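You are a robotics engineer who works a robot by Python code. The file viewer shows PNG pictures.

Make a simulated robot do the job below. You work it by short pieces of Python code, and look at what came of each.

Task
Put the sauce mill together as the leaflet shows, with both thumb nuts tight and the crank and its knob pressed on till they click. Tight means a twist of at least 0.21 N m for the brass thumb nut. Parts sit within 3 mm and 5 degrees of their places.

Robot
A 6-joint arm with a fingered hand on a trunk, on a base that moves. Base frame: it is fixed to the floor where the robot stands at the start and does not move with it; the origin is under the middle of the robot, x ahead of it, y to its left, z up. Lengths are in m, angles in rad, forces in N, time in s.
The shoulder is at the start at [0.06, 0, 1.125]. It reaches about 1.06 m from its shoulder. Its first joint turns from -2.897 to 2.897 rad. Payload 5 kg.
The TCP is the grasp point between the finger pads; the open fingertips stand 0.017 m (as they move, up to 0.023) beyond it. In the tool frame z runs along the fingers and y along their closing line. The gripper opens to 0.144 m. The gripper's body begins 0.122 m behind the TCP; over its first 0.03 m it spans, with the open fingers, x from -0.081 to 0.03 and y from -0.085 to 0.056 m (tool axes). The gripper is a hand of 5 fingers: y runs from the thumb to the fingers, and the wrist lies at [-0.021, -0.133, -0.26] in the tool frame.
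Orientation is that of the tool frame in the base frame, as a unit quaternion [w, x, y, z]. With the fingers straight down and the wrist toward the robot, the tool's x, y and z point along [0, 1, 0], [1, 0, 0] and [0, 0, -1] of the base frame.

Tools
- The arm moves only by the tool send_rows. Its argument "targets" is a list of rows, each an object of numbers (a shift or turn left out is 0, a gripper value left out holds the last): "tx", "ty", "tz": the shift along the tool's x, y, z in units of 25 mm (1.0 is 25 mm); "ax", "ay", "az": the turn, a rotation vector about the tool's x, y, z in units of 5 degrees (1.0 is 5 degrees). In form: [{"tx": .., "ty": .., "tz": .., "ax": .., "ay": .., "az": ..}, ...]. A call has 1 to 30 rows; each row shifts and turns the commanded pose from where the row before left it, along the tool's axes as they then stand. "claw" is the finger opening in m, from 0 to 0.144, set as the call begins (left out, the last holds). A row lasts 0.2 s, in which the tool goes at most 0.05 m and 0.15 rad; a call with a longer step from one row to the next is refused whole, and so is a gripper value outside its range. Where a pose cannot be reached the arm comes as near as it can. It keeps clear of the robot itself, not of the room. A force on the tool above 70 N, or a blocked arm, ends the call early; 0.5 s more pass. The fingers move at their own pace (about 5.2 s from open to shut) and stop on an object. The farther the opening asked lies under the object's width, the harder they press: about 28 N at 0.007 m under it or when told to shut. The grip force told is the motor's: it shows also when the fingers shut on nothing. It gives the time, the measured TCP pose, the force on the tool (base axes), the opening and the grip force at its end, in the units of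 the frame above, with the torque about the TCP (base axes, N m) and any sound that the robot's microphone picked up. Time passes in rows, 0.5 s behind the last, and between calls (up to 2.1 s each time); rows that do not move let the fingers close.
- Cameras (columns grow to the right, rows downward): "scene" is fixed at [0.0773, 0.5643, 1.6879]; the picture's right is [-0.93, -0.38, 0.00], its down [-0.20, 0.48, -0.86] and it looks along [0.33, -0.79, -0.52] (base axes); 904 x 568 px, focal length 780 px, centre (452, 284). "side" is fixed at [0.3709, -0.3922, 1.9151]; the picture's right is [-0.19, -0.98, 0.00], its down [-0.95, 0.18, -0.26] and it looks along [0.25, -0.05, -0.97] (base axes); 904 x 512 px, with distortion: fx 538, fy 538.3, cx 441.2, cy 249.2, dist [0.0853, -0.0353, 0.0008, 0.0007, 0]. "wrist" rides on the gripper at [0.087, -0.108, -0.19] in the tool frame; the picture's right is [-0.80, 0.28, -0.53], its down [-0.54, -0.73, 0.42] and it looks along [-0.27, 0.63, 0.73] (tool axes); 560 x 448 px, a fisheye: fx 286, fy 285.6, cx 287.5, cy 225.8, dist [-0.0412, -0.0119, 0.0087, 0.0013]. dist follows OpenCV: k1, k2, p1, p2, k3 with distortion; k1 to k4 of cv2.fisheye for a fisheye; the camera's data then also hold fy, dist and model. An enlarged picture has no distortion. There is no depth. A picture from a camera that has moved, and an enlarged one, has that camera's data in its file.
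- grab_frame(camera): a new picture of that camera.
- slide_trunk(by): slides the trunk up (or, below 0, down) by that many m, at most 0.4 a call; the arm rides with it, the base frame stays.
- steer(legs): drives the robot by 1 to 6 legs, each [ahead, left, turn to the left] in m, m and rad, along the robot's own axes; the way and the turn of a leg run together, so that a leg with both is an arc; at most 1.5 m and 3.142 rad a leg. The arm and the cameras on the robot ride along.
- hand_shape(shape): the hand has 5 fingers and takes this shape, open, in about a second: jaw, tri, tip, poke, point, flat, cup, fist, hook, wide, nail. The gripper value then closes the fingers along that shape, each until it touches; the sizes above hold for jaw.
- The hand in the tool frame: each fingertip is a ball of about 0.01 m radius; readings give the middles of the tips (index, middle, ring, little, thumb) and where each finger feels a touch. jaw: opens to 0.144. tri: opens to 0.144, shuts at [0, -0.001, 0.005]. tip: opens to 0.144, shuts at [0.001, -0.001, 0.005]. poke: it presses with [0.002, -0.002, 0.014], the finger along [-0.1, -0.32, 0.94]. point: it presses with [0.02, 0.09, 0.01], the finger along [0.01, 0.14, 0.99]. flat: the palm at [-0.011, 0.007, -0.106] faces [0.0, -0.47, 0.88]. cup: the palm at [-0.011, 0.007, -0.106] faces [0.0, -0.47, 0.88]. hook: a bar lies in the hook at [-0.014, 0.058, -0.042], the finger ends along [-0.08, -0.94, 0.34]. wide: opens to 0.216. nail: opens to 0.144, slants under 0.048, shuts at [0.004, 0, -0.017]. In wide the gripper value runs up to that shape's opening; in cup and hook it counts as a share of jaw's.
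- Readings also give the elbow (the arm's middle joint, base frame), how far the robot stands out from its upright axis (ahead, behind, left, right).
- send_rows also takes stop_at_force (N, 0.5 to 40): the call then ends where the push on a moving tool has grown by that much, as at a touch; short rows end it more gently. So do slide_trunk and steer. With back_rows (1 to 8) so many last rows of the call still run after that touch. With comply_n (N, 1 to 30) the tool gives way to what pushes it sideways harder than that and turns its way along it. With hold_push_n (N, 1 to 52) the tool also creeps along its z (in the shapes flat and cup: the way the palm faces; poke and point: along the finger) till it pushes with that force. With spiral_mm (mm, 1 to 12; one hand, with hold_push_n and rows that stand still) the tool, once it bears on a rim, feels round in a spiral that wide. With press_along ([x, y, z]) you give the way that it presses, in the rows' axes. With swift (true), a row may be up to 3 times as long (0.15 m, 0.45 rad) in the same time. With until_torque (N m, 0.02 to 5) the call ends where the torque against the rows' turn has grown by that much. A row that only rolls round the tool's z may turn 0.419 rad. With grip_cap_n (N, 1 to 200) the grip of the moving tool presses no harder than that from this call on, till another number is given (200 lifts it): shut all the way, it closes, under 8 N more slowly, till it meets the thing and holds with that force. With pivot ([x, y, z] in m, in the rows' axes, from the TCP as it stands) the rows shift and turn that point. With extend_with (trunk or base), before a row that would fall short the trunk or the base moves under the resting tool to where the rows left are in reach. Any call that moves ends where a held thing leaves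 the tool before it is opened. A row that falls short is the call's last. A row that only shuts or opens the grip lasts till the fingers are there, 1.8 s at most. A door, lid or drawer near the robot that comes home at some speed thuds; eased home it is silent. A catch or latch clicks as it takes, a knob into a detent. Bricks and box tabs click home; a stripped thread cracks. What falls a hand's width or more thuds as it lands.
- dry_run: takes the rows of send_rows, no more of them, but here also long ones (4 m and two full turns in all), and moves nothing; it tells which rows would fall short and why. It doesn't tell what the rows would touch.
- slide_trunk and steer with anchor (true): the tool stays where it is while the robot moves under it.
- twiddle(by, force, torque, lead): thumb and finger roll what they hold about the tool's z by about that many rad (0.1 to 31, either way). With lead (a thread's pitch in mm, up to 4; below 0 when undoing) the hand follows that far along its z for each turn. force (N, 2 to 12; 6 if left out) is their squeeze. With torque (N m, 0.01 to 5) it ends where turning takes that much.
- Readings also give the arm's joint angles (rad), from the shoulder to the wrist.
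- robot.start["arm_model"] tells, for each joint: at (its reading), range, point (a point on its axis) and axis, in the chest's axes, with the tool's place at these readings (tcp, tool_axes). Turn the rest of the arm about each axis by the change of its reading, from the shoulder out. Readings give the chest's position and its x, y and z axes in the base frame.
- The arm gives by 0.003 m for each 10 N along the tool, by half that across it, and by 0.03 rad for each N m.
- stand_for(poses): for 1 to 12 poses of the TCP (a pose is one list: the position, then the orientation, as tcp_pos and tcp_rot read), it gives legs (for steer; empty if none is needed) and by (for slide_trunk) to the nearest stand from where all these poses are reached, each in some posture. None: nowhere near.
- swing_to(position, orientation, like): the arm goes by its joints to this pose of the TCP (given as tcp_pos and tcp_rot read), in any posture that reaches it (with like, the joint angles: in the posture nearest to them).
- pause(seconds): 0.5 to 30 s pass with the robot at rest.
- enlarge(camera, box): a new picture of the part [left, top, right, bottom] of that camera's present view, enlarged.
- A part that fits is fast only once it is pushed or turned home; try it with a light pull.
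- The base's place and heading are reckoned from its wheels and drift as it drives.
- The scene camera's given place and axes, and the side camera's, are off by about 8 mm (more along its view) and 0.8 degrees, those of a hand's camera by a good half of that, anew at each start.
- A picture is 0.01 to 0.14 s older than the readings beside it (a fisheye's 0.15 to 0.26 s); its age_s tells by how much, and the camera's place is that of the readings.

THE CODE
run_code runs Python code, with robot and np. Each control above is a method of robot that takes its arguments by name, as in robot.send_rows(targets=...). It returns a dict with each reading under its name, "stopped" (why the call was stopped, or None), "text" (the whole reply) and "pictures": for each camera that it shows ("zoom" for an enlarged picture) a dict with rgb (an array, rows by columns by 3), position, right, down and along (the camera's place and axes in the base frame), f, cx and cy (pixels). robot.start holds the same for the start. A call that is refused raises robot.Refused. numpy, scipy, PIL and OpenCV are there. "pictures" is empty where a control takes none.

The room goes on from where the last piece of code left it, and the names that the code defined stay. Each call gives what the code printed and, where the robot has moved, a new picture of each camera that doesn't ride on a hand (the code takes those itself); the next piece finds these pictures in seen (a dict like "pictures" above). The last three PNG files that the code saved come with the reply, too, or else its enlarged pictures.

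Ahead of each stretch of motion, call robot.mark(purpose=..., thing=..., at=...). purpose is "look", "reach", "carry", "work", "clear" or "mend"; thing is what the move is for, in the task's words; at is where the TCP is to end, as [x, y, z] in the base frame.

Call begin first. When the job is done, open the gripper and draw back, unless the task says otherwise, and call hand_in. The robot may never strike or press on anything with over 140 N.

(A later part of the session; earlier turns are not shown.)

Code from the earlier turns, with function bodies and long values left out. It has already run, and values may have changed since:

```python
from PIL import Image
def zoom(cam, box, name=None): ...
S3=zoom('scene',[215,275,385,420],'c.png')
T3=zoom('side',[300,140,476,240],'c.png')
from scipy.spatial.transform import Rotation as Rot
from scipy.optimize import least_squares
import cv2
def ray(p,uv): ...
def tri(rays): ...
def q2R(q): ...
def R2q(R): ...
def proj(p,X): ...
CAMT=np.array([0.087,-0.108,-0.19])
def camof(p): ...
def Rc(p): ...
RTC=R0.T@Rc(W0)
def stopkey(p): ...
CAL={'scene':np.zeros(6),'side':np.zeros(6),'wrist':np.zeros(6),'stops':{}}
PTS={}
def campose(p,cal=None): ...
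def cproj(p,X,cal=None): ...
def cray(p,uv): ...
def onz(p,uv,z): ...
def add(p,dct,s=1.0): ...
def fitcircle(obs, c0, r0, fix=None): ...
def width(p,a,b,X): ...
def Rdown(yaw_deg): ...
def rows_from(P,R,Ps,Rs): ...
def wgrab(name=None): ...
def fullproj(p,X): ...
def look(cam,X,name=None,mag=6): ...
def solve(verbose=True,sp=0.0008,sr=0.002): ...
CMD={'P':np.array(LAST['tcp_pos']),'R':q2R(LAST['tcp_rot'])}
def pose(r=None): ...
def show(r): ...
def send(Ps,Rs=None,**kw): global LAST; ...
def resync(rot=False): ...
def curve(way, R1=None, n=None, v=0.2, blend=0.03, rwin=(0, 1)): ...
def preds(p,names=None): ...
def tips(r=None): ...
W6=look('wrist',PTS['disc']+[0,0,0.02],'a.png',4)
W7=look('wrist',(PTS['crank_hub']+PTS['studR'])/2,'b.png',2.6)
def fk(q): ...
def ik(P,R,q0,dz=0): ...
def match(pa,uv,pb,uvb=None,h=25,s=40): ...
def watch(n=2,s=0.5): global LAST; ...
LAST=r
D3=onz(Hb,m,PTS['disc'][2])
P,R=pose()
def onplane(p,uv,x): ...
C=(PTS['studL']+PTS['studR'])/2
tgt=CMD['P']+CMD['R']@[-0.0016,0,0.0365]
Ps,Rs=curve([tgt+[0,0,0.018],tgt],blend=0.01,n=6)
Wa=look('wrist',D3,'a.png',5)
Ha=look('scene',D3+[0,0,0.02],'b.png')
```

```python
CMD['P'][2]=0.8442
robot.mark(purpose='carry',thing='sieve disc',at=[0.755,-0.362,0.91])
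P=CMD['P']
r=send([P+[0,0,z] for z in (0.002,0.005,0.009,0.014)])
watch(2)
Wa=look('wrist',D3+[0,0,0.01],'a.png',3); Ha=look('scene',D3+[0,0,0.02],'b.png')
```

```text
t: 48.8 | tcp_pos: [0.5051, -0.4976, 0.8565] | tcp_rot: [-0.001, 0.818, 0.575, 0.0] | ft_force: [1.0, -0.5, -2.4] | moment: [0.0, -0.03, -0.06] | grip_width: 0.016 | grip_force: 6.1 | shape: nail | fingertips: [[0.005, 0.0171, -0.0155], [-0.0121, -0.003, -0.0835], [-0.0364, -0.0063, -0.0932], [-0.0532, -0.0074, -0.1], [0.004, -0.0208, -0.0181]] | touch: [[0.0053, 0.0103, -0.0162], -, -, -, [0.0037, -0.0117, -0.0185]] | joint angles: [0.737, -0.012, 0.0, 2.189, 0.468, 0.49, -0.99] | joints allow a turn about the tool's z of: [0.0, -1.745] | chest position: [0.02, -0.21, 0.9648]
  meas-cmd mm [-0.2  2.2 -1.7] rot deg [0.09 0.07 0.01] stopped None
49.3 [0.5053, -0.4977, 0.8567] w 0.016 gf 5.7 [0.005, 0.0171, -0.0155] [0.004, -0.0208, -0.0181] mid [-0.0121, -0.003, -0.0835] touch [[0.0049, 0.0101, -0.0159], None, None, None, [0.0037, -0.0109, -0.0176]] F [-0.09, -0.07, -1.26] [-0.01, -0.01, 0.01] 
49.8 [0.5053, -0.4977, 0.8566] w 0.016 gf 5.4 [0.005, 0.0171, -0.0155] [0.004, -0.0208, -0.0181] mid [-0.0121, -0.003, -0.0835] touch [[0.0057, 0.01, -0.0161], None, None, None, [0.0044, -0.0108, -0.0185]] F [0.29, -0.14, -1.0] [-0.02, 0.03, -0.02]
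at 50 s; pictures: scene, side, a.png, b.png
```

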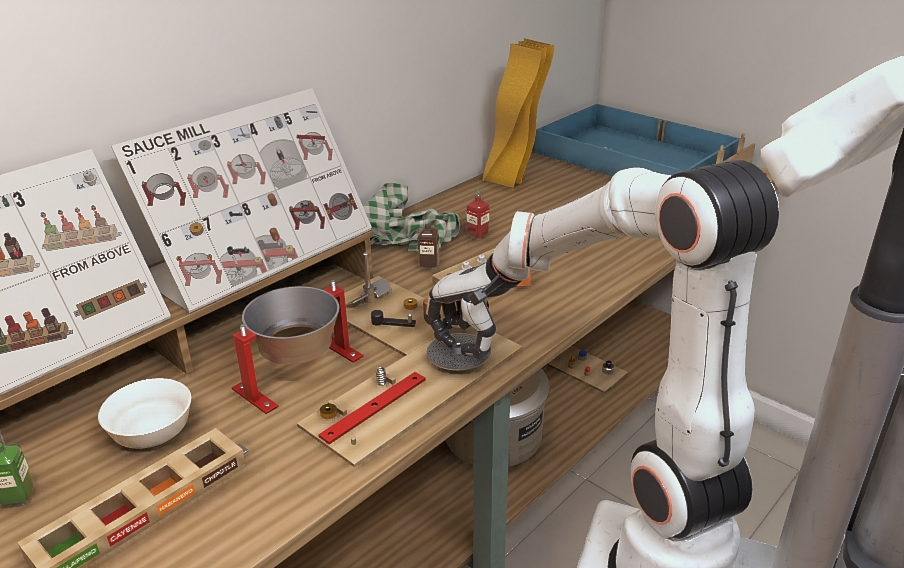

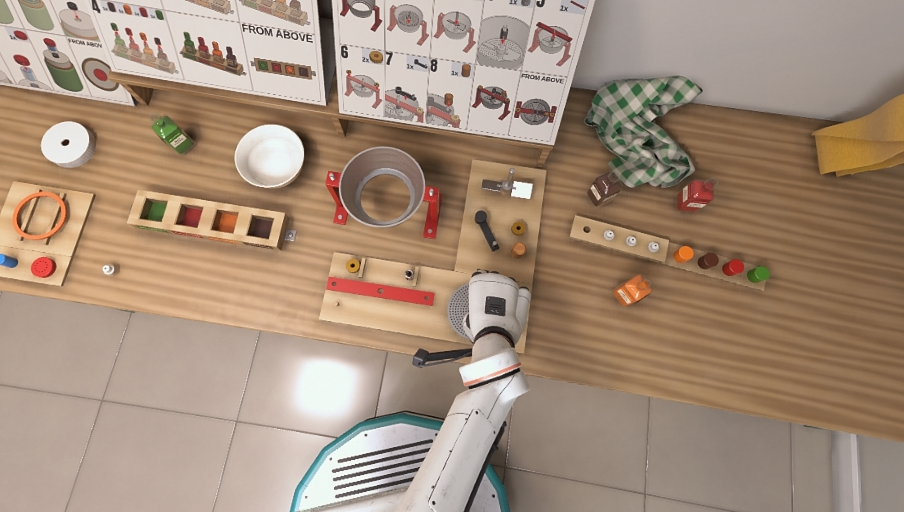

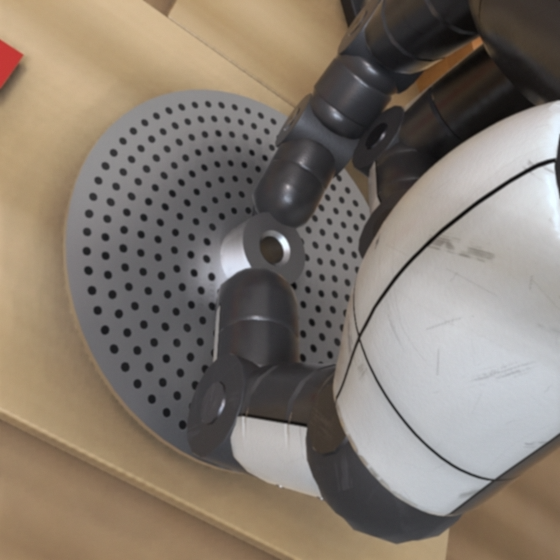

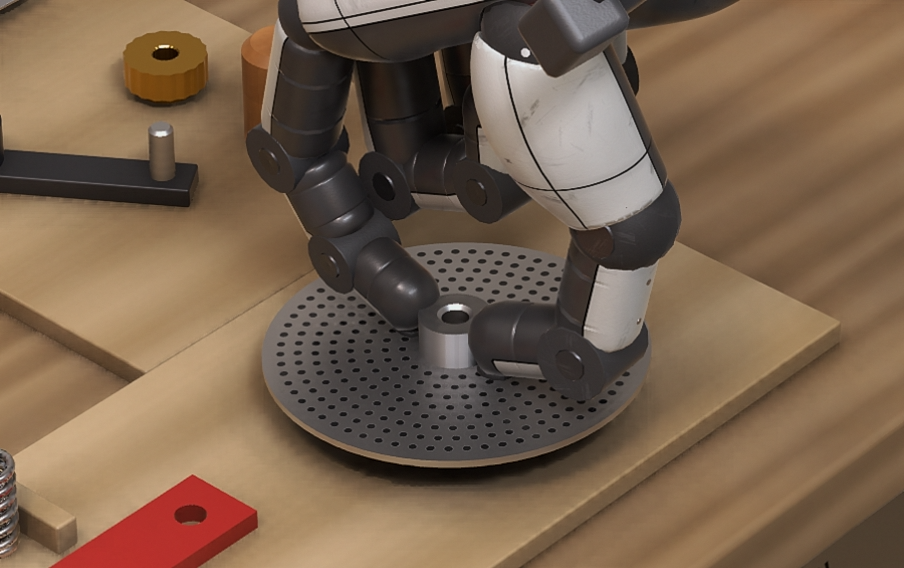

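```python
def circ3(c,n,r,N=90):
    n=np.array(n,float); n/=np.linalg.norm(n); a=np.cross(n,[0,1,0]); a/=np.linalg.norm(a); b=np.cross(n,a)
    t=np.linspace(0,2*np.pi,N,endpoint=False); return np.array(c)+r*(np.outer(np.cos(t),a)+np.outer(np.sin(t),b))
def fitdisc(obs,c0,r):
    def res(x):
        n=np.array([x[3],x[4],1]); out=[]
        for p,uvs in obs:
            for uv in uvs:
                o,d=cray(p,uv); X=o+d*((x[:3]-o)@n)/(d@n); out.append(np.linalg.norm(X-x[:3])-r)
        return out
    s=least_squares(res,list(c0)+[0,0]); return s.x,np.round(np.abs(s.fun).max(),4)
x,e=fitdisc([(Ha,[(262,354),(651,354),(456,243),(456,461)]),(Wa,[(68,240),(198,90),(371,215),(300,116)])],D3,0.058); print(x,np.degrees(x[3:]),e)
off=x[:3]-CMD['P']; print(off)
tgt=np.array([C[0]-off[0],C[1]-off[1],0.978])
Ps,Rs=curve([np.r_[CMD['P'][:2],1.0],np.r_[tgt[:2],1.012],tgt],blend=[0.12,0.03],n=22)
r=send(Ps,Rs)
Wa=look('wrist',C,'a.png',1.9); Ha=look('scene',C+[0,0,-0.01],'b.png',5.5); Ta=look('side',C,'c.png',5)
print(preds(Wa))
```

```text
[ 0.5048 -0.4943  0.8632 -0.068  -0.0624] [-3.8965 -3.5738] 0.001
[-0.0005  0.0054  0.005 ]
t: 55.0 | tcp_pos: [0.756, -0.3635, 0.9772] | tcp_rot: [-0.001, 0.818, 0.575, 0.0] | ft_force: [-0.2, 0.0, -1.0] | moment: [0.02, 0.01, 0.01] | grip_width: 0.0156 | grip_force: 6.2 | shape: nail | fingertips: [[0.0038, 0.0168, -0.0156], [-0.0121, -0.003, -0.0835], [-0.0364, -0.0063, -0.0932], [-0.0532, -0.0074, -0.1], [0.004, -0.0208, -0.0181]] | touch: [[0.0035, 0.0093, -0.0166], -, -, -, [0.004, -0.012, -0.0184]] | joint angles: [0.237, 0.321, 0.0, 1.464, -0.316, 0.833, -0.052] | joints allow a turn about the tool's z of: [1.571, -1.571] | chest position: [0.0218, -0.2086, 0.9633]
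  meas-cmd mm [-0.   0.4 -0.8] rot deg [0.09 0.07 0.01] stopped None
{'boltL': (61, 262), 'boltR': (268, 366), 'corner3': (445, 293), 'crank_hub': (376, 361), 'crank_pin': (399, 440), 'hole': (503, 427), 'knob_top': (447, 468), 'nutA': (30, 455), 'nutB': (426, 403), 'shaft_top': (485, 297), 'spring': (210, 524), 'studL': (136, 143), 'studR': (394, 305)}
at 55 s; pictures: scene, side, a.png, b.png, c.png
```

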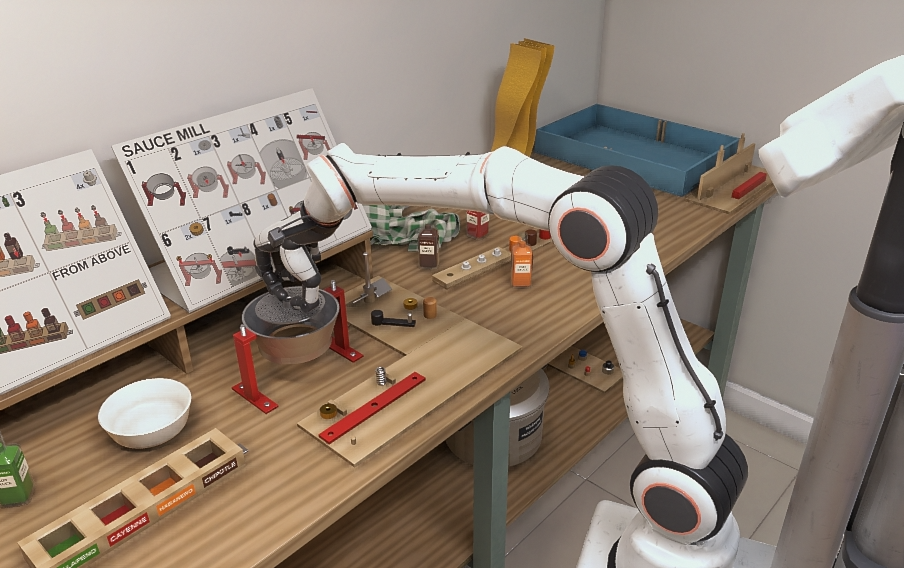

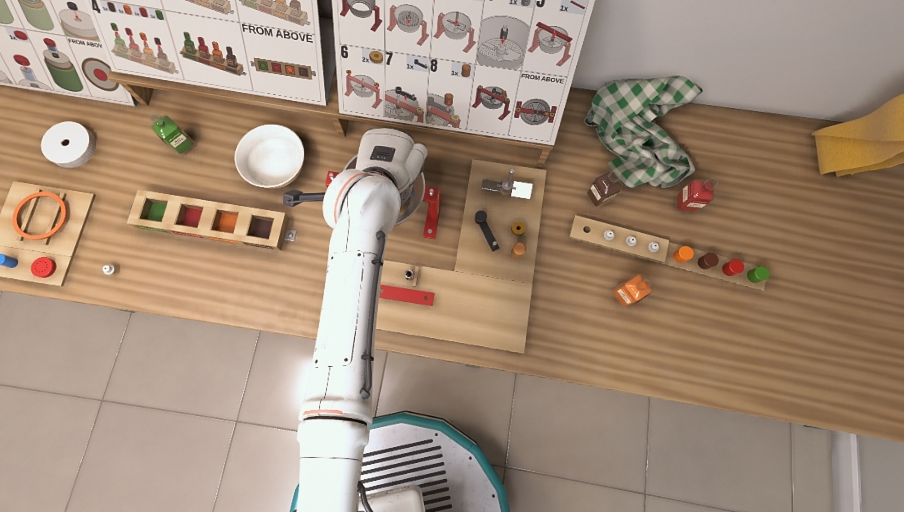

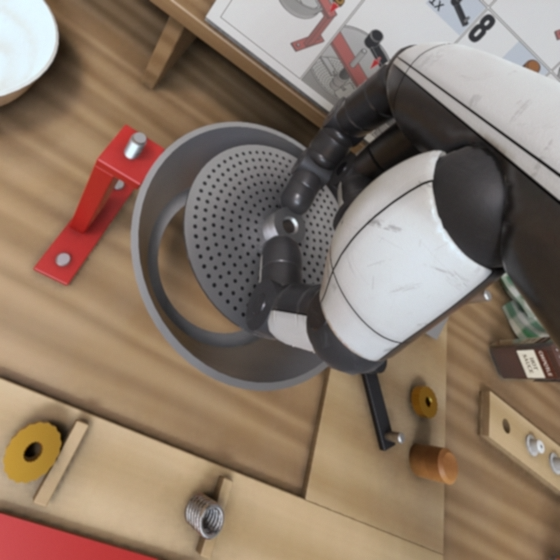

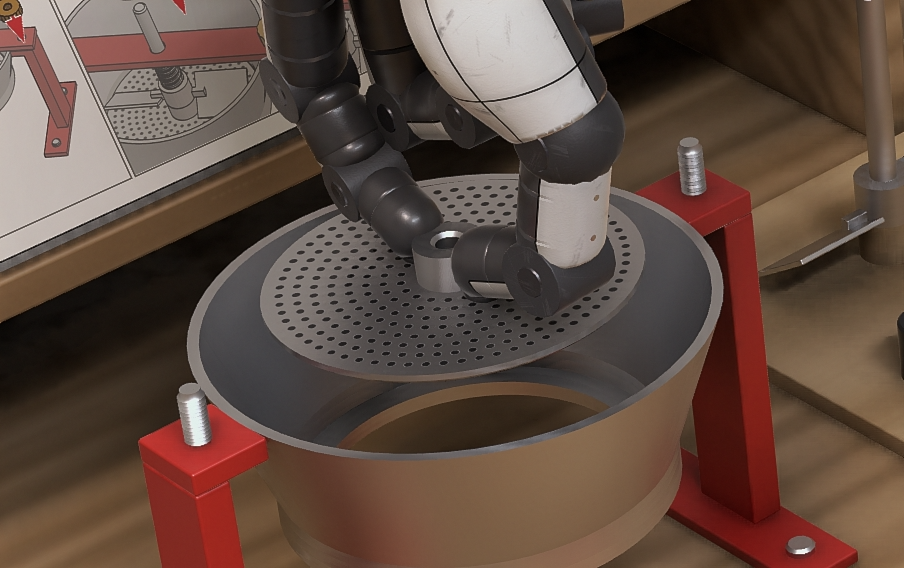

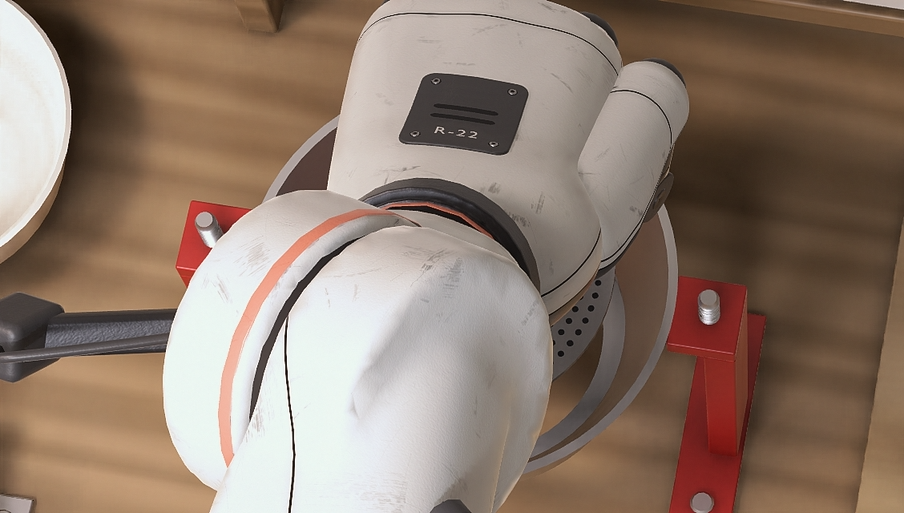

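```python
add(Wa,{'boltL':(63,260),'crank_pin':(399,438),'hole':(507,426),'nutA':(33,451.5),'nutB':(428.5,401.5),'shaft_top':(488,296),'spring':(212,521),'studL':(139,139.5)})
solve()
C=(PTS['studL']+PTS['studR'])/2; print('C',C)
Wb=look('wrist',C,'a.png',3.6)
```

```text
scene [-0.0013  0.0025  0.0019  0.0051 -0.0021  0.0111]
side [ 0.001   0.0005 -0.0066 -0.002   0.004   0.0031]
wrist [-0.0007  0.001   0.0022 -0.0121 -0.     -0.0004]
stop [ 0.0073 -0.3744  1.3562] [-0.0003 -0.0024  0.0003 -0.0005 -0.0002 -0.0009]
stop [ 0.0295 -0.5852  1.3569] [-0.0002 -0.0003  0.     -0.0006  0.0003 -0.0001]
stop [ 0.0295 -0.5852  1.3569] [-0.     -0.0003 -0.     -0.0007  0.0003 -0.0006]
stop [ 0.4415 -0.4021  1.1041] [ 0.0009  0.0004  0.     -0.0002 -0.0008 -0.    ]
stop [ 0.6848 -0.244   1.1686] [-0.0004  0.0001 -0.0004  0.0019  0.0009  0.0002]
barL [ 0.6155 -0.2255  0.8546] sd [1.2 1.5 1.4] maxerr 0.4 
barM [ 0.583  -0.3139  0.8546] sd [1.1 1.4 1.4] maxerr 0.5 
barR [ 0.5505 -0.4024  0.8547] sd [1.  1.3 1.4] maxerr 0.7 
boltL [ 0.7556 -0.2573  0.8476] sd [1.3 1.5 1.5] maxerr 0.6 
boltR [ 0.6891 -0.4358  0.8476] sd [1.1 1.4 1.5] maxerr 0.6 
corner1 [ 0.6827 -0.2337  0.8474] sd [1.2 1.5 1.5] maxerr 1.8 
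corner2 [ 0.4088 -0.5697  0.8474] sd [1.  1.5 1.5] maxerr 2.2 
corner3 [ 0.7742 -0.7056  0.8475] sd [1.3 1.5 1.5] maxerr 0.6 
crank_hub [ 0.6936 -0.5438  0.8694] sd [1.1 1.4 1.5] maxerr 1.2 
crank_pin [ 0.6312 -0.5583  0.8727] sd [1.  1.3 1.4] maxerr 2.0 
disc [ 0.5133 -0.5236  0.8636] sd [0.9 1.3 1.4] maxerr 0.8 
hole [ 0.6276 -0.7529  0.8551] sd [1.2 1.4 1.5] maxerr 1.4 
idx0 [ 0.1971 -0.4542  1.1631] sd [1.3 3.6 2.2] maxerr 0.2 [-0.0008 -0.0007  0.0012]
idx1 [ 0.2208 -0.6711  1.162 ] sd [1.2 1.3 1.5] maxerr 2.5 [ 0.0007  0.0016 -0.0007]
idx2 [ 0.5426 -0.5304  0.9091] sd [0.9 1.1 1.1] maxerr 2.0 [-0.0009 -0.0009  0.0007]
knob_top [ 0.6087 -0.603   0.884 ] sd [1.2 1.4 1.6] maxerr 1.7 
nutA [ 0.6436 -0.2683  0.8625] sd [1.2 1.5 1.4] maxerr 1.2 
nutB [ 0.6561 -0.6147  0.8625] sd [1.1 1.4 1.4] maxerr 0.9 
peg [ 0.5743 -0.225   0.8593] sd [1.2 1.5 1.4] maxerr 0.9 
shaft_top [ 0.7459 -0.6097  0.9559] sd [1.1 1.4 1.5] maxerr 0.9 
spring [ 0.602  -0.3767  0.8766] sd [1.  1.4 1.4] maxerr 1.0 
studL [ 0.7891 -0.2704  0.9881] sd [1.3 1.5 1.5] maxerr 1.5 
studR [ 0.7232 -0.4471  0.9882] sd [1.1 1.4 1.5] maxerr 0.8 
thb2 [ 0.4834 -0.5087  0.9106] sd [0.9 1.  1. ] maxerr 1.4 [ 0.0001  0.0003 -0.0001]
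C [ 0.7561 -0.3588  0.9882]
at 55 s; pictures: a.png
```

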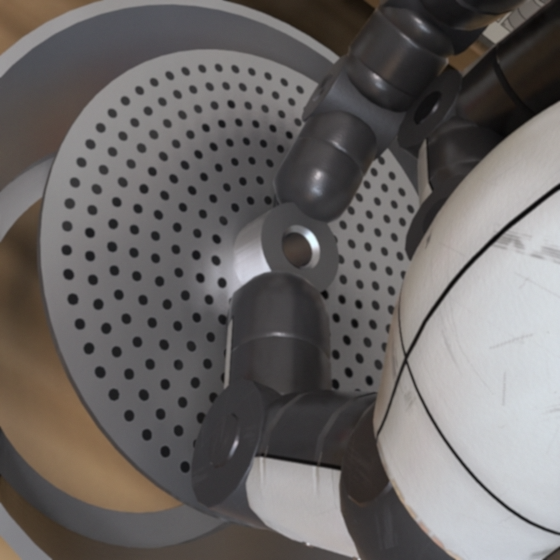

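```python
x,e=fitdisc([(Ha,[(260,297),(644.5,252),(478,173),(420,376),(580,333)]),(Wb,[(43,240),(212,49),(418,195),(320,84),(119,444)])],C,0.058); print(x,np.degrees(x[3:]),e)
hub,e=tri([cray(Ha,(447.5,240)),cray(Wb,(300.5,246.5))]); print(hub,e, (hub-x[:3])/0.012)
nrm=np.array([x[3],x[4],1]); nrm/=np.linalg.norm(nrm); print('n tool',CMD['R'].T@nrm)
def overlay(p,curves,name,scale=1):
    im=np.ascontiguousarray(p['rgb'].copy())
    if scale!=1: im=cv2.resize(im,None,fx=scale,fy=scale,interpolation=cv2.INTER_CUBIC)
    cols=[(0,255,0),(255,255,0),(0,255,255),(255,0,255),(255,255,255)]
    for i,c in enumerate(curves):
        for uv in cproj(p,np.atleast_2d(c)): cv2.circle(im,(int(round(uv[0]*scale-0.5)),int(round(uv[1]*scale-0.5))),1,cols[i%5],-1)
    Image.fromarray(im).save(name)
cs=[circ3(x[:3],nrm,0.058),circ3(np.r_[C[:2],0.9705],[0,0,1],0.077),circ3(np.r_[C[:2],0.9105],[0,0,1],0.05)]
overlay(Ha,cs,'a.png');overlay(Wb,cs,'b.png')
P,R=pose()
for nm,a,b in [('idxDIP',(339,190),(318,97)),('thbIP',(529,281),(224,437)),('midPIP',(388,119),(428,107))]:
    X,e=tri([cray(Ha,a),cray(Wb,b)]); print(nm,R.T@(X-x[:3]),np.round(e,4))
```

```text
[ 0.7559 -0.3589  0.9845  0.0249  0.0021] [1.427  0.1231] 0.0019
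[ 0.7573 -0.3598  0.9949] [np.float64(0.00030533076890514564), np.float64(0.0003053307689050678)] [ 0.1158 -0.0691  0.8651]
n tool [ 0.0105  0.0227 -0.9997]
idxDIP [ 0.0137  0.0331 -0.0222] [0.0005 0.0005]
thbIP [ 0.0079 -0.0496 -0.0207] [0.0003 0.0003]
midPIP [-0.0097  0.0387 -0.0348] [0.0005 0.0005]
at 55 s; pictures: a.png, b.png
```

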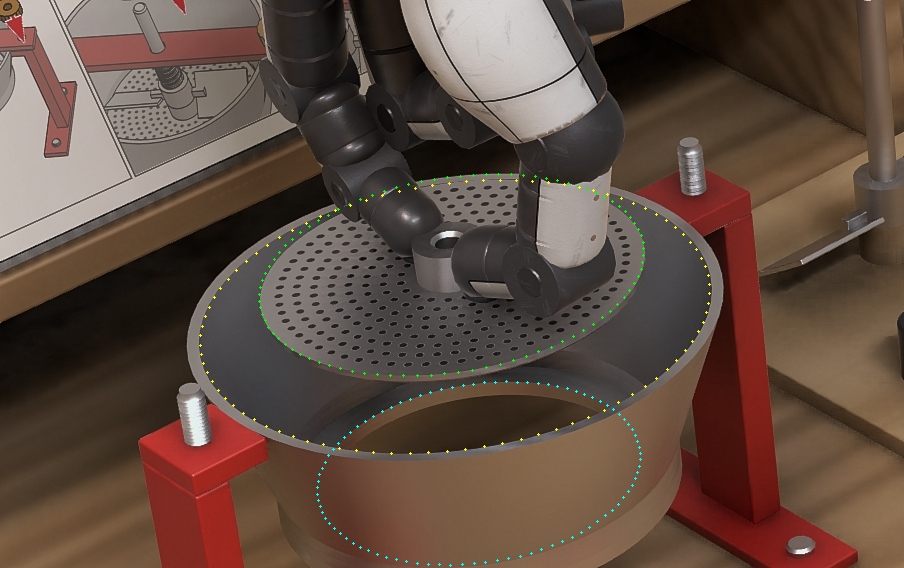

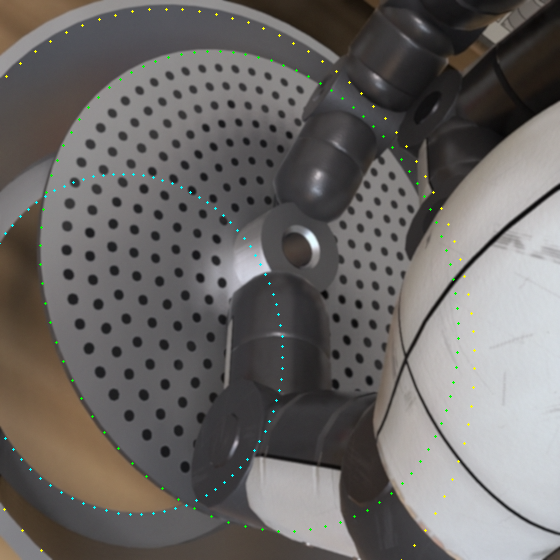

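```python
x,e=fitdisc([(Ha,[(260,297),(644.5,252),(420,376),(580,333),(300,235)]),(Wb,[(43,240),(212,49),(320,84),(119,444),(100,93)])],C,0.058); print(x,np.degrees(x[3:]),e)
d=np.r_[C[:2]-(x[:2]*0.7+hub[:2]*0.3),0.9135-0.9833]; print(d)
tgt=CMD['P']+d
robot.mark(purpose='carry',thing='sieve disc',at=list(map(float,tgt)))
Ps,Rs=curve([tgt+[0,0,0.022]],n=7)
r=send(Ps,Rs)
r=send([tgt+[0,0,z] for z in np.arange(0.020,-0.0021,-0.002)],stop_at_force=2.5)
Wa=look('wrist',C-[0,0,0.06],'a.png',2.6); Ha=look('scene',C+[0,0,-0.02],'b.png',5.5); Ta=look('side',C,'c.png',5)
```

```text
[ 0.7567 -0.3594  0.9835  0.025  -0.0086] [ 1.4309 -0.4947] 0.0005
[-0.0007  0.0007 -0.0698]
t: 56.7 | tcp_pos: [0.7567, -0.3626, 0.929] | tcp_rot: [-0.003, 0.818, 0.575, 0.0] | ft_force: [-0.7, -0.2, -1.2] | moment: [0.02, 0.0, 0.05] | grip_width: 0.0155 | grip_force: 6.1 | shape: nail | fingertips: [[0.0038, 0.0168, -0.0156], [-0.0121, -0.003, -0.0835], [-0.0364, -0.0063, -0.0932], [-0.0532, -0.0074, -0.1], [0.004, -0.0208, -0.0181]] | touch: [[0.0046, 0.0098, -0.015], -, -, -, [0.0045, -0.0116, -0.019]] | joint angles: [0.236, 0.346, 0.0, 1.552, -0.297, 0.703, 0.005] | joints allow a turn about the tool's z of: [1.745, -1.745] | chest position: [0.0218, -0.2086, 0.9633]
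  meas-cmd mm [ 1.4  0.5 -1.2] rot deg [0.28 0.2  0.01] stopped None
t: 59.8 | tcp_pos: [0.7551, -0.3613, 0.9105] | tcp_rot: [-0.001, 0.818, 0.575, -0.001] | ft_force: [1.1, 0.2, -1.6] | moment: [-0.1, 0.04, -0.03] | grip_width: 0.016 | grip_force: 6.3 | shape: nail | fingertips: [[0.0038, 0.0168, -0.0156], [-0.0121, -0.003, -0.0835], [-0.0364, -0.0063, -0.0932], [-0.0532, -0.0074, -0.1], [0.0031, -0.0209, -0.0171]] | touch: [[0.0034, 0.0083, -0.0166], -, -, [-0.0718, 0.0159, -0.0594], [0.0036, -0.012, -0.0174]] | joint angles: [0.234, 0.356, 0.0, 1.583, -0.298, 0.653, 0.035] | joints allow a turn about the tool's z of: [1.745, -1.745] | chest position: [0.0218, -0.2085, 0.9633] | stopped in row 12: the force on the tool changed by as much as was asked; the commanded pose now lies on the row's line, as far along as the tool got
  meas-cmd mm [-0.2  1.8  4.3] rot deg [0.03 0.16 0.01] stopped stopped in row 12: the force on the tool changed by as much as was asked; the commanded pose now lies on the row's line, as far along as the tool got
at 60 s; pictures: scene, side, a.png, b.png, c.png
```

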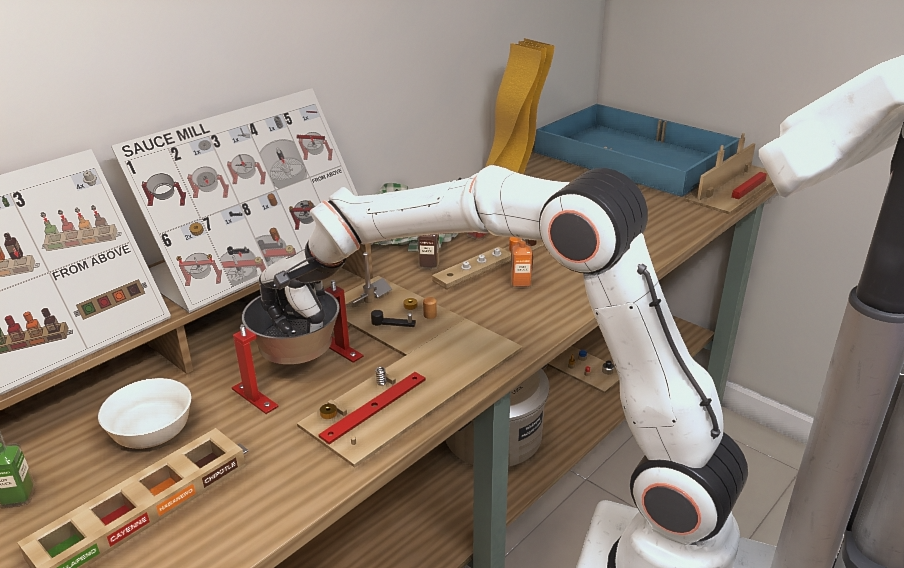

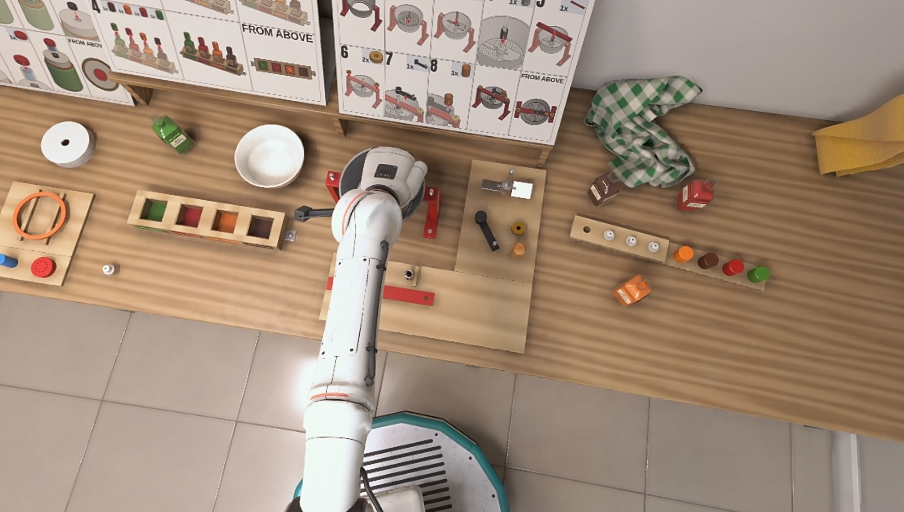

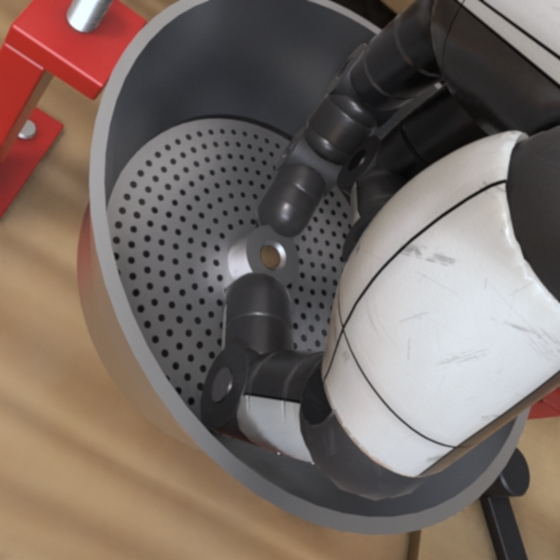

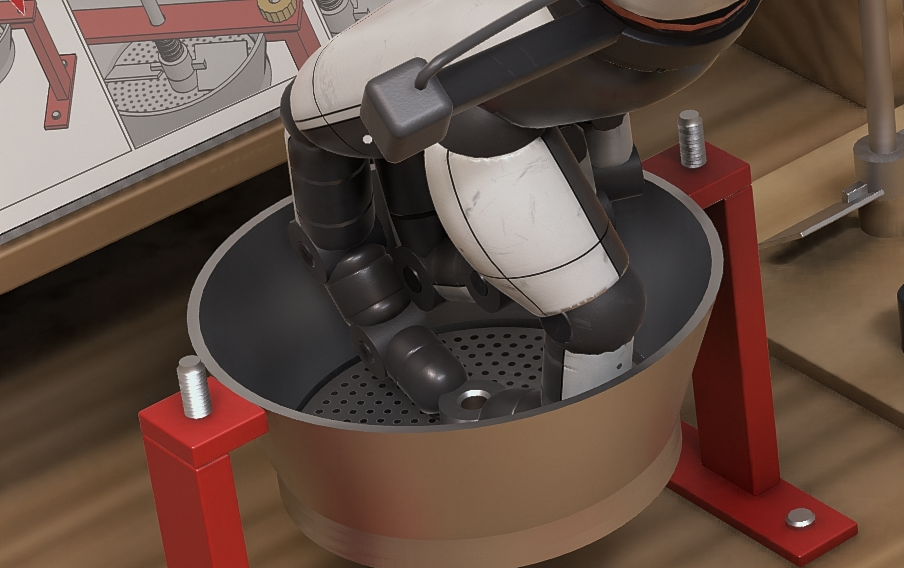

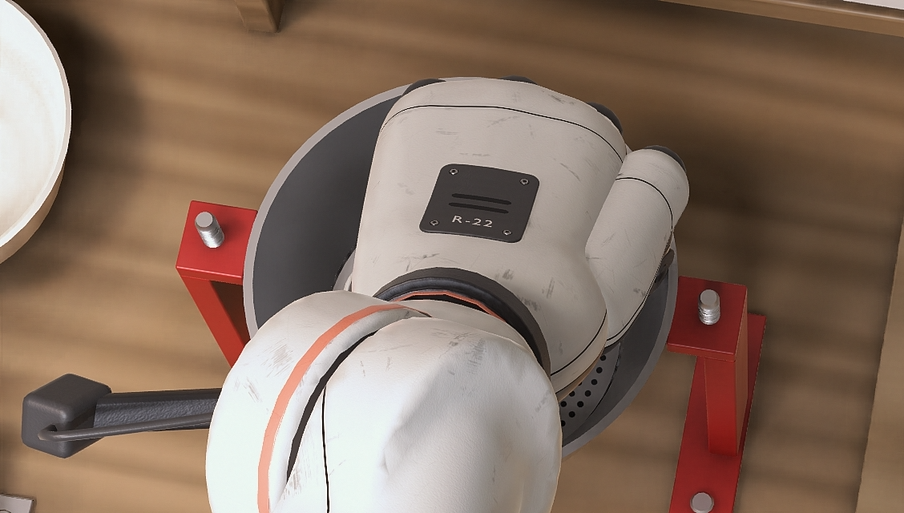

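```python
hub,e=tri([cray(Ha,(473,399)),cray(Wa,(272.5,255.5))]); print(hub,e)
Xs=np.array([0.785,-0.66,0.95])
Hs=look('scene',Xs,'a.png'); Ts=look('side',Xs,'b.png')
```

```text
[ 0.7548 -0.3577  0.9285] [np.float64(0.0006229546284218479), np.float64(0.0006229546284218358)]
at 60 s; pictures: a.png, b.png
```

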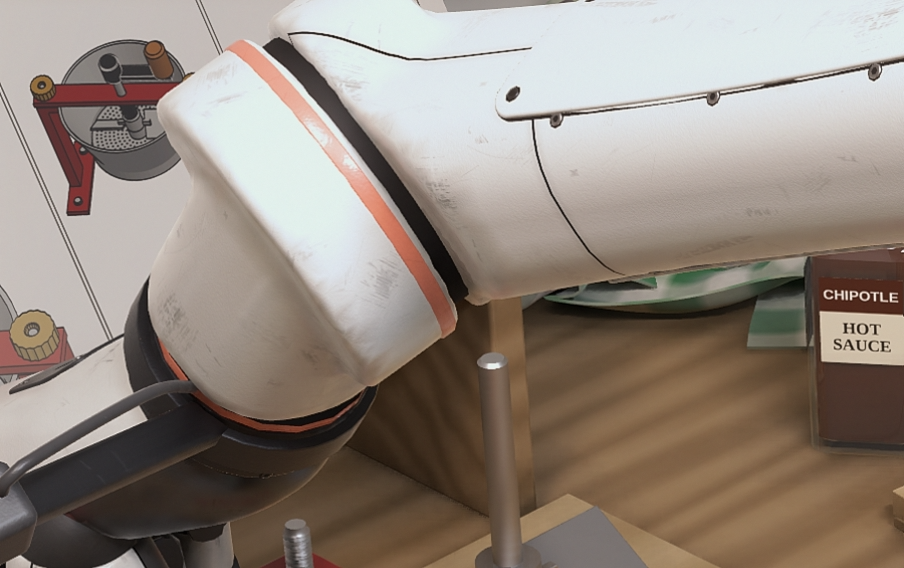

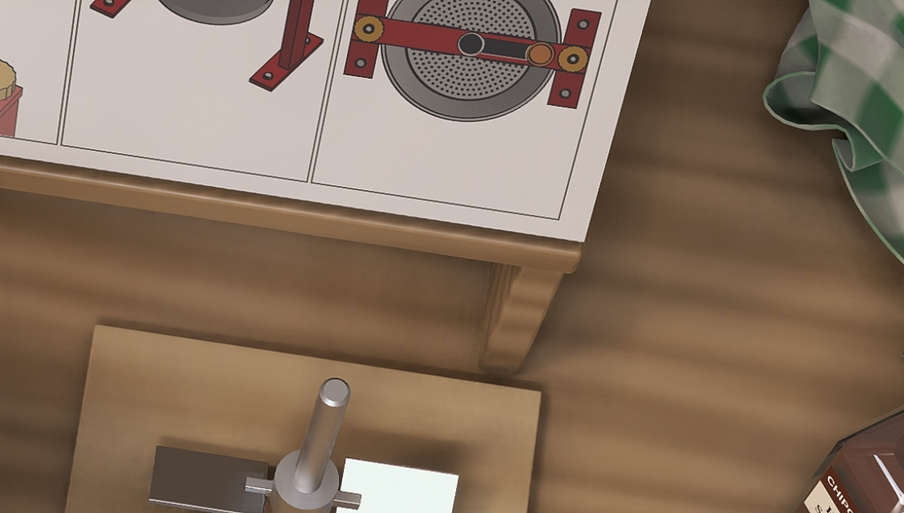

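```python
nn=np.array([np.cos(np.radians(-20.3)),np.sin(np.radians(-20.3)),0]); S=PTS['shaft_top']
X,e=tri([cray(Ts,(584,241)),cray(W7,(533,384))]); print('leaf corner',X,e,(X-S)@nn)
X,e=tri([cray(Ts,(579,256)),cray(W7,(526,392))]); print('shelf corner',X,e,(X-S)@nn)
X=onz(Ts,(515,372),0.840); print(X,(X-S)@nn)
a=onz(Ts,(247,484),0.872); b=onz(Ts,(361,498),0.872); print('blade dir',np.degrees(np.arctan2(*(a-b)[1::-1])))
q=np.array(LAST['joint angles'])
for y in (-20,-35,-50,-65,-70):
    q,e=ik(np.r_[S[:2],0.925],Rdown(y),q); print(y,q,e)
for z in (1.06,): 
    print(*ik(np.r_[S[:2],z],Rdown(-70),q))
for X in (np.r_[C[:2],1.08],np.r_[C[:2],0.985]):
    q,e=ik(X,Rdown(-70),q); print(q,e)
```

```text
leaf corner [ 0.7784 -0.6968  0.9646] [np.float64(0.0010888203152132716), np.float64(0.0010888203152131656)] 0.06066748322777603
shelf corner [ 0.7765 -0.6966  0.9572] [np.float64(0.000735281850553731), np.float64(0.0007352818505536547)] 0.058810021175718735
[ 0.7861 -0.7006  0.84  ] 0.06919579829234168
blade dir 71.40220026394668
-20 [ 0.621   0.6328  0.      1.1299  0.0013  0.8896 -0.6208] 9.217802467847757e-08
-35 [ 0.5684  0.6005  0.      1.1807 -0.257   0.8316 -0.1497] 5.299806076904664e-08
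-50 [ 0.5136  0.6059  0.      1.1721 -0.5455  0.9009  0.2817] 4.708861564384737e-08
-65 [ 0.4628  0.6492  0.      1.1034 -0.7805  1.0742  0.5943] 3.0959934519561546e-08
-70 [ 0.4477  0.6723  0.      1.0664 -0.8443  1.1488  0.6703] 9.727412792848214e-09
[ 0.4481  0.7463  0.      0.6132 -0.912   1.5671  0.3257] 1.7695149705106988e-07
[ 0.0589  0.5065  0.      0.9458 -1.1161  1.7153  0.6499] 6.470621102159486e-08
[ 0.0587  0.4758  0.      1.2236 -1.0454  1.4524  0.9019] 5.3183680959911336e-08
at 60 s; pictures: none, as the robot has not moved
```

```python
CMD['P'][2]=0.9112
P=CMD['P']; Rt=CMD['R']
robot.mark(purpose='clear',thing='sieve disc',at=[float(P[0]),float(P[1]),0.94])
r=send([P,P,P+Rt@[0.0005,0,-0.0005]],claw=0.025)
```

```text
t: 62.1 | tcp_pos: [0.7565, -0.3622, 0.9099] | tcp_rot: [0.002, 0.818, 0.575, 0.004] | ft_force: [-2.3, -0.8, 2.8] | moment: [-0.09, -0.42, 0.0] | grip_width: 0.024 | grip_force: 0.0 | shape: nail | fingertips: [[0.0043, 0.0201, -0.016], [-0.0121, -0.003, -0.0835], [-0.0355, -0.0063, -0.0932], [-0.0532, -0.0074, -0.1], [0.0044, -0.0225, -0.0183]] | touch: [[0.006, 0.0739, -0.0492], -, -, -, [-0.0029, -0.0635, -0.0224]] | joint angles: [0.234, 0.351, 0.0, 1.592, -0.291, 0.637, 0.038] | joints allow a turn about the tool's z of: [1.745, -1.745] | chest position: [0.0214, -0.2086, 0.9633]
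  meas-cmd mm [ 1.   0.5 -1.8] rot deg [ 0.08 -0.51  0.01] stopped None
at 62 s; pictures: scene, side
```

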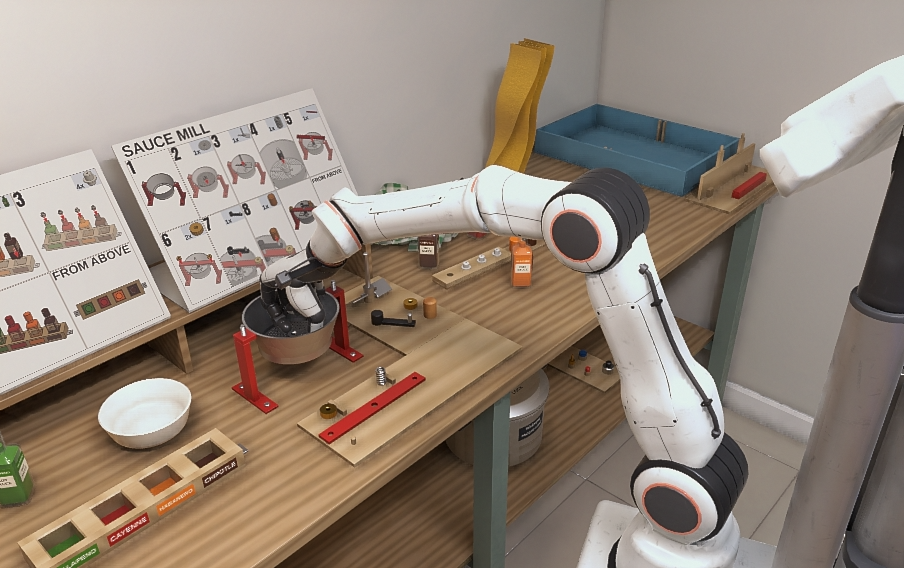

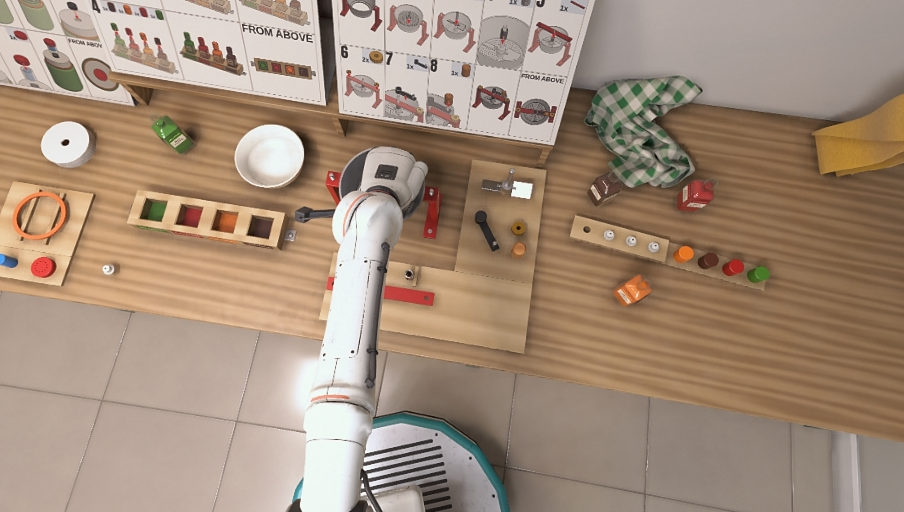

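```python
GN=np.array([0.0038,-0.0007,-0.0167])   # pinch centre of the nail shape
R1=Rdown(-70)
tgt=S-[0,0,0.015]-R1@GN
robot.mark(purpose='reach',thing='rotor with its shaft',at=list(map(float,tgt)))
P=CMD['P']
Ps,Rs=curve([np.r_[P[:2],1.025],np.r_[tgt[:2],1.025],tgt],R1,blend=[0.05,0.06],n=20,rwin=(0.2,0.75))
r=send(Ps,Rs)
Wa=look('wrist',S-[0,0,0.03],'a.png',3); Ha=look('scene',S-[0,0,0.03],'b.png'); Ta=look('side',C-[0,0,0.05],'c.png',5)
print(preds(Wa),preds(Ha),[cproj(Wa,t) for t in tips()],[cproj(Ha,t) for t in tips()])
```

```text
t: 66.4 | tcp_pos: [0.7442, -0.6111, 0.9206] | tcp_rot: [-0.003, 0.985, 0.175, 0.0] | ft_force: [-0.2, -0.4, -0.3] | moment: [0.02, -0.01, -0.02] | grip_width: 0.0247 | grip_force: 0.1 | shape: nail | fingertips: [[0.003, 0.0226, -0.0146], [-0.0123, -0.0047, -0.067], [-0.0351, -0.0096, -0.0778], [-0.0513, -0.0121, -0.0883], [0.0036, -0.0242, -0.0177]] | joint angles: [0.447, 0.67, 0.0, 1.08, -0.841, 1.138, 0.679] | joints allow a turn about the tool's z of: [0.524, -1.571] | chest position: [0.022, -0.2091, 0.9633]
  meas-cmd mm [ 1.6  0.6 -3.6] rot deg [0.34 0.06 0.15] stopped None
{'corner3': (264, 127), 'hole': (510, 290), 'nutB': (354, 472), 'shaft_top': (339, 226)} {'corner3': (526, 343), 'crank_hub': (519, 568), 'knob_top': (836, 488), 'nutB': (720, 498), 'shaft_top': (450, 209), 'studR': (253, 374)} [array([315.8433, 183.0526]), array([277.0618, 313.6276])] [array([460.9517, 230.042 ]), array([439.9326, 291.0997])]
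at 66 s; pictures: scene, side, a.png, b.png, c.png
```

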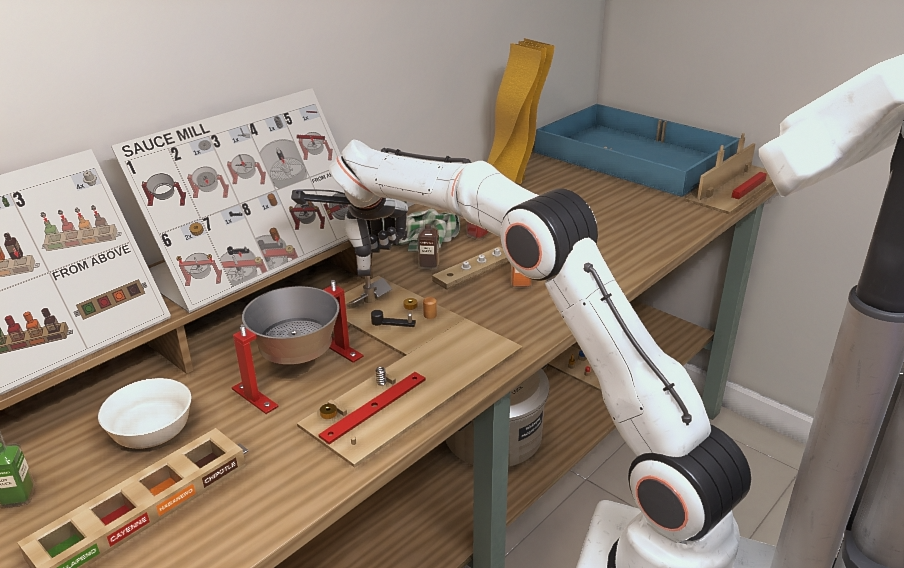

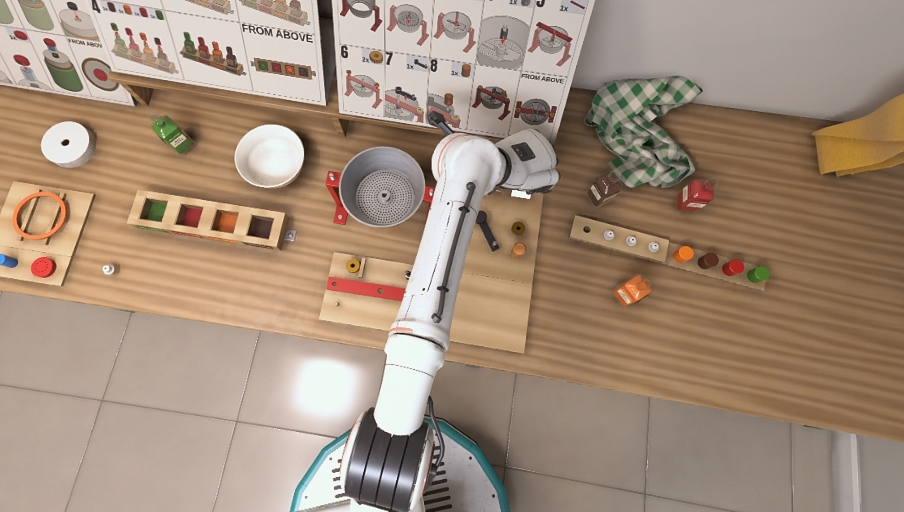

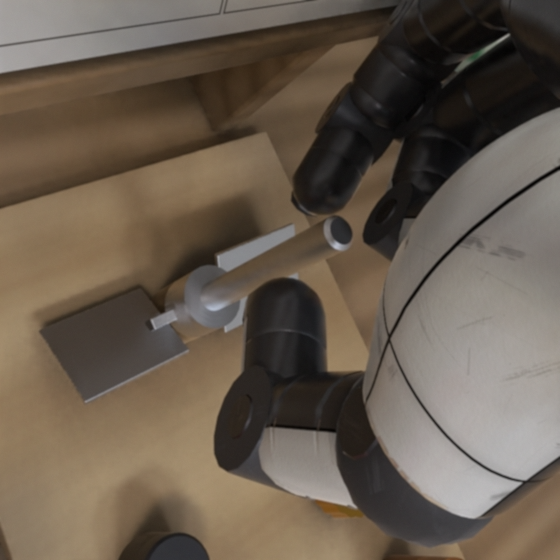

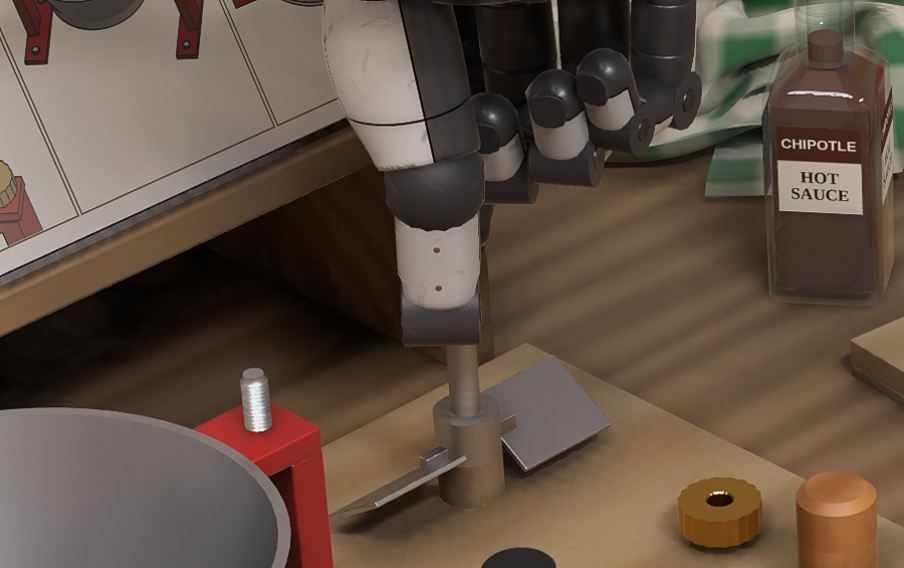

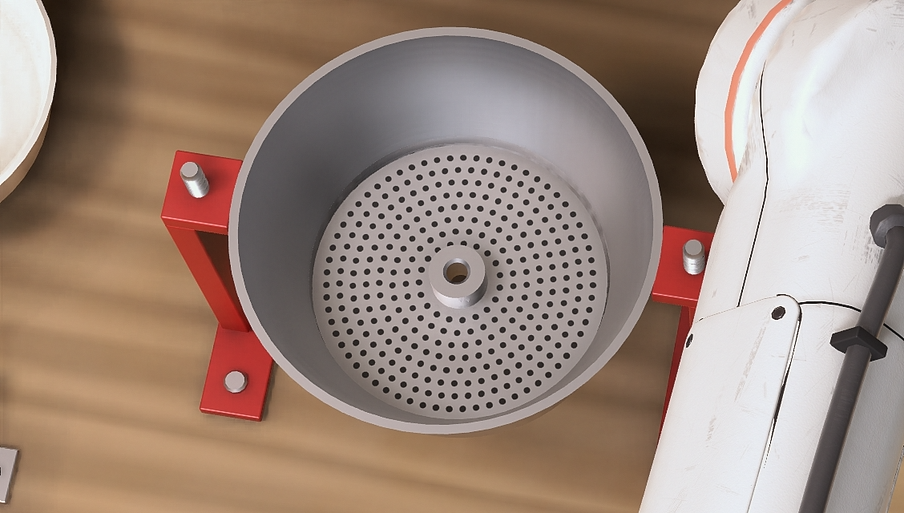

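```python
def toolray(p,uv):
    Rw=RTC@Rot.from_rotvec(CAL['wrist'][3:]).as_matrix()
    d=Rw@np.array([(uv[0]-p['cx'])/p['f'],(uv[1]-p['cy'])/p['f'],1]); return CT,d/np.linalg.norm(d)
def toolpose(p):
    o,Rw=campose(p); Rt=Rw@(RTC@Rot.from_rotvec(CAL['wrist'][3:]).as_matrix()).T; return o-Rt@CT,Rt
CT=CAMT.copy(); o,_=campose(W6); _,Rt=toolpose(W6)
CT0=np.mean([np.array(t)-Rt.T@(PTS[n]-o) for n,t in(('idx2',(0.0001,0.0298,0.0053)),('thb2',(-0.001,-0.0338,0.0032)))],0)
TO=[(W6,(377,124),(0.0001,0.0298,0.0053)),(W6,(296,362),(-0.001,-0.0338,0.0032)),(Wa,(322,186),LAST['fingertips'][0]),(Wa,(286,316),LAST['fingertips'][4])]
def fitCT():
    def res(c): return np.concatenate([np.cross(np.array(t)-c,toolray(p,uv)[1]) for p,uv,t in TO]+[(c-CT0)*0.3])
    s=least_squares(res,CT0); return s.x,s.fun
CT,e=fitCT(); print(CT0,CT,e)
def pnp(p,dct,s=1.0,sp=0.001,sr=0.002):
    k=stopkey(p)
    def res(x):
        CAL['stops'][k]=x
        return np.concatenate([(cproj(p,PTS[n] if isinstance(n,str) else np.array(n))-uv)/s for n,uv in dct.items()]+[x/np.array([sp]*3+[sr]*3)])
    so=least_squares(res,np.zeros(6),x_scale=0.001); CAL['stops'][k]=so.x
    print('pnp',so.x,'err',np.round(so.fun[:-6]*s,1)); return toolpose(p)
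Pt,Rt=pnp(Wa,{'shaft_top':(339,232),'corner3':(263.5,132),tuple(S-[0,0,0.076]):(213,296)})
print(Pt,Pt-CMD['P'],'shaft top in tool',Rt.T@(S-Pt))
Hb=look('scene',C-[0,0,0.05],'a.png')
print(onz(Ta,(457,270.5),0.9257),cproj(Hb,onz(Ta,(457,270.5),0.9257)))
overlay(Ta,[circ3(np.r_[C[:2],0.9135],[0,0,1],0.058)],'b.png')
```

```text
[ 0.0867 -0.1077 -0.1874] [ 0.0872 -0.108  -0.187 ] [ 0.0003 -0.0002  0.0003  0.0004  0.0016 -0.0004 -0.0001 -0.0004  0.0003 -0.0008 -0.0009  0.0001  0.0001 -0.0001  0.0001]
pnp [ 0.0011 -0.0004  0.0009 -0.0011 -0.001   0.0004] err [ 0.4 -0.4  0.8 -0.7 -1.1  0.5]
[ 0.7443 -0.6113  0.9229] [ 0.0017  0.0004 -0.0013] shaft top in tool [ 0.0022 -0.001  -0.033 ]
[ 0.7554 -0.3586  0.9257] [465.8246 327.6145]
at 66 s; pictures: a.png, b.png
```

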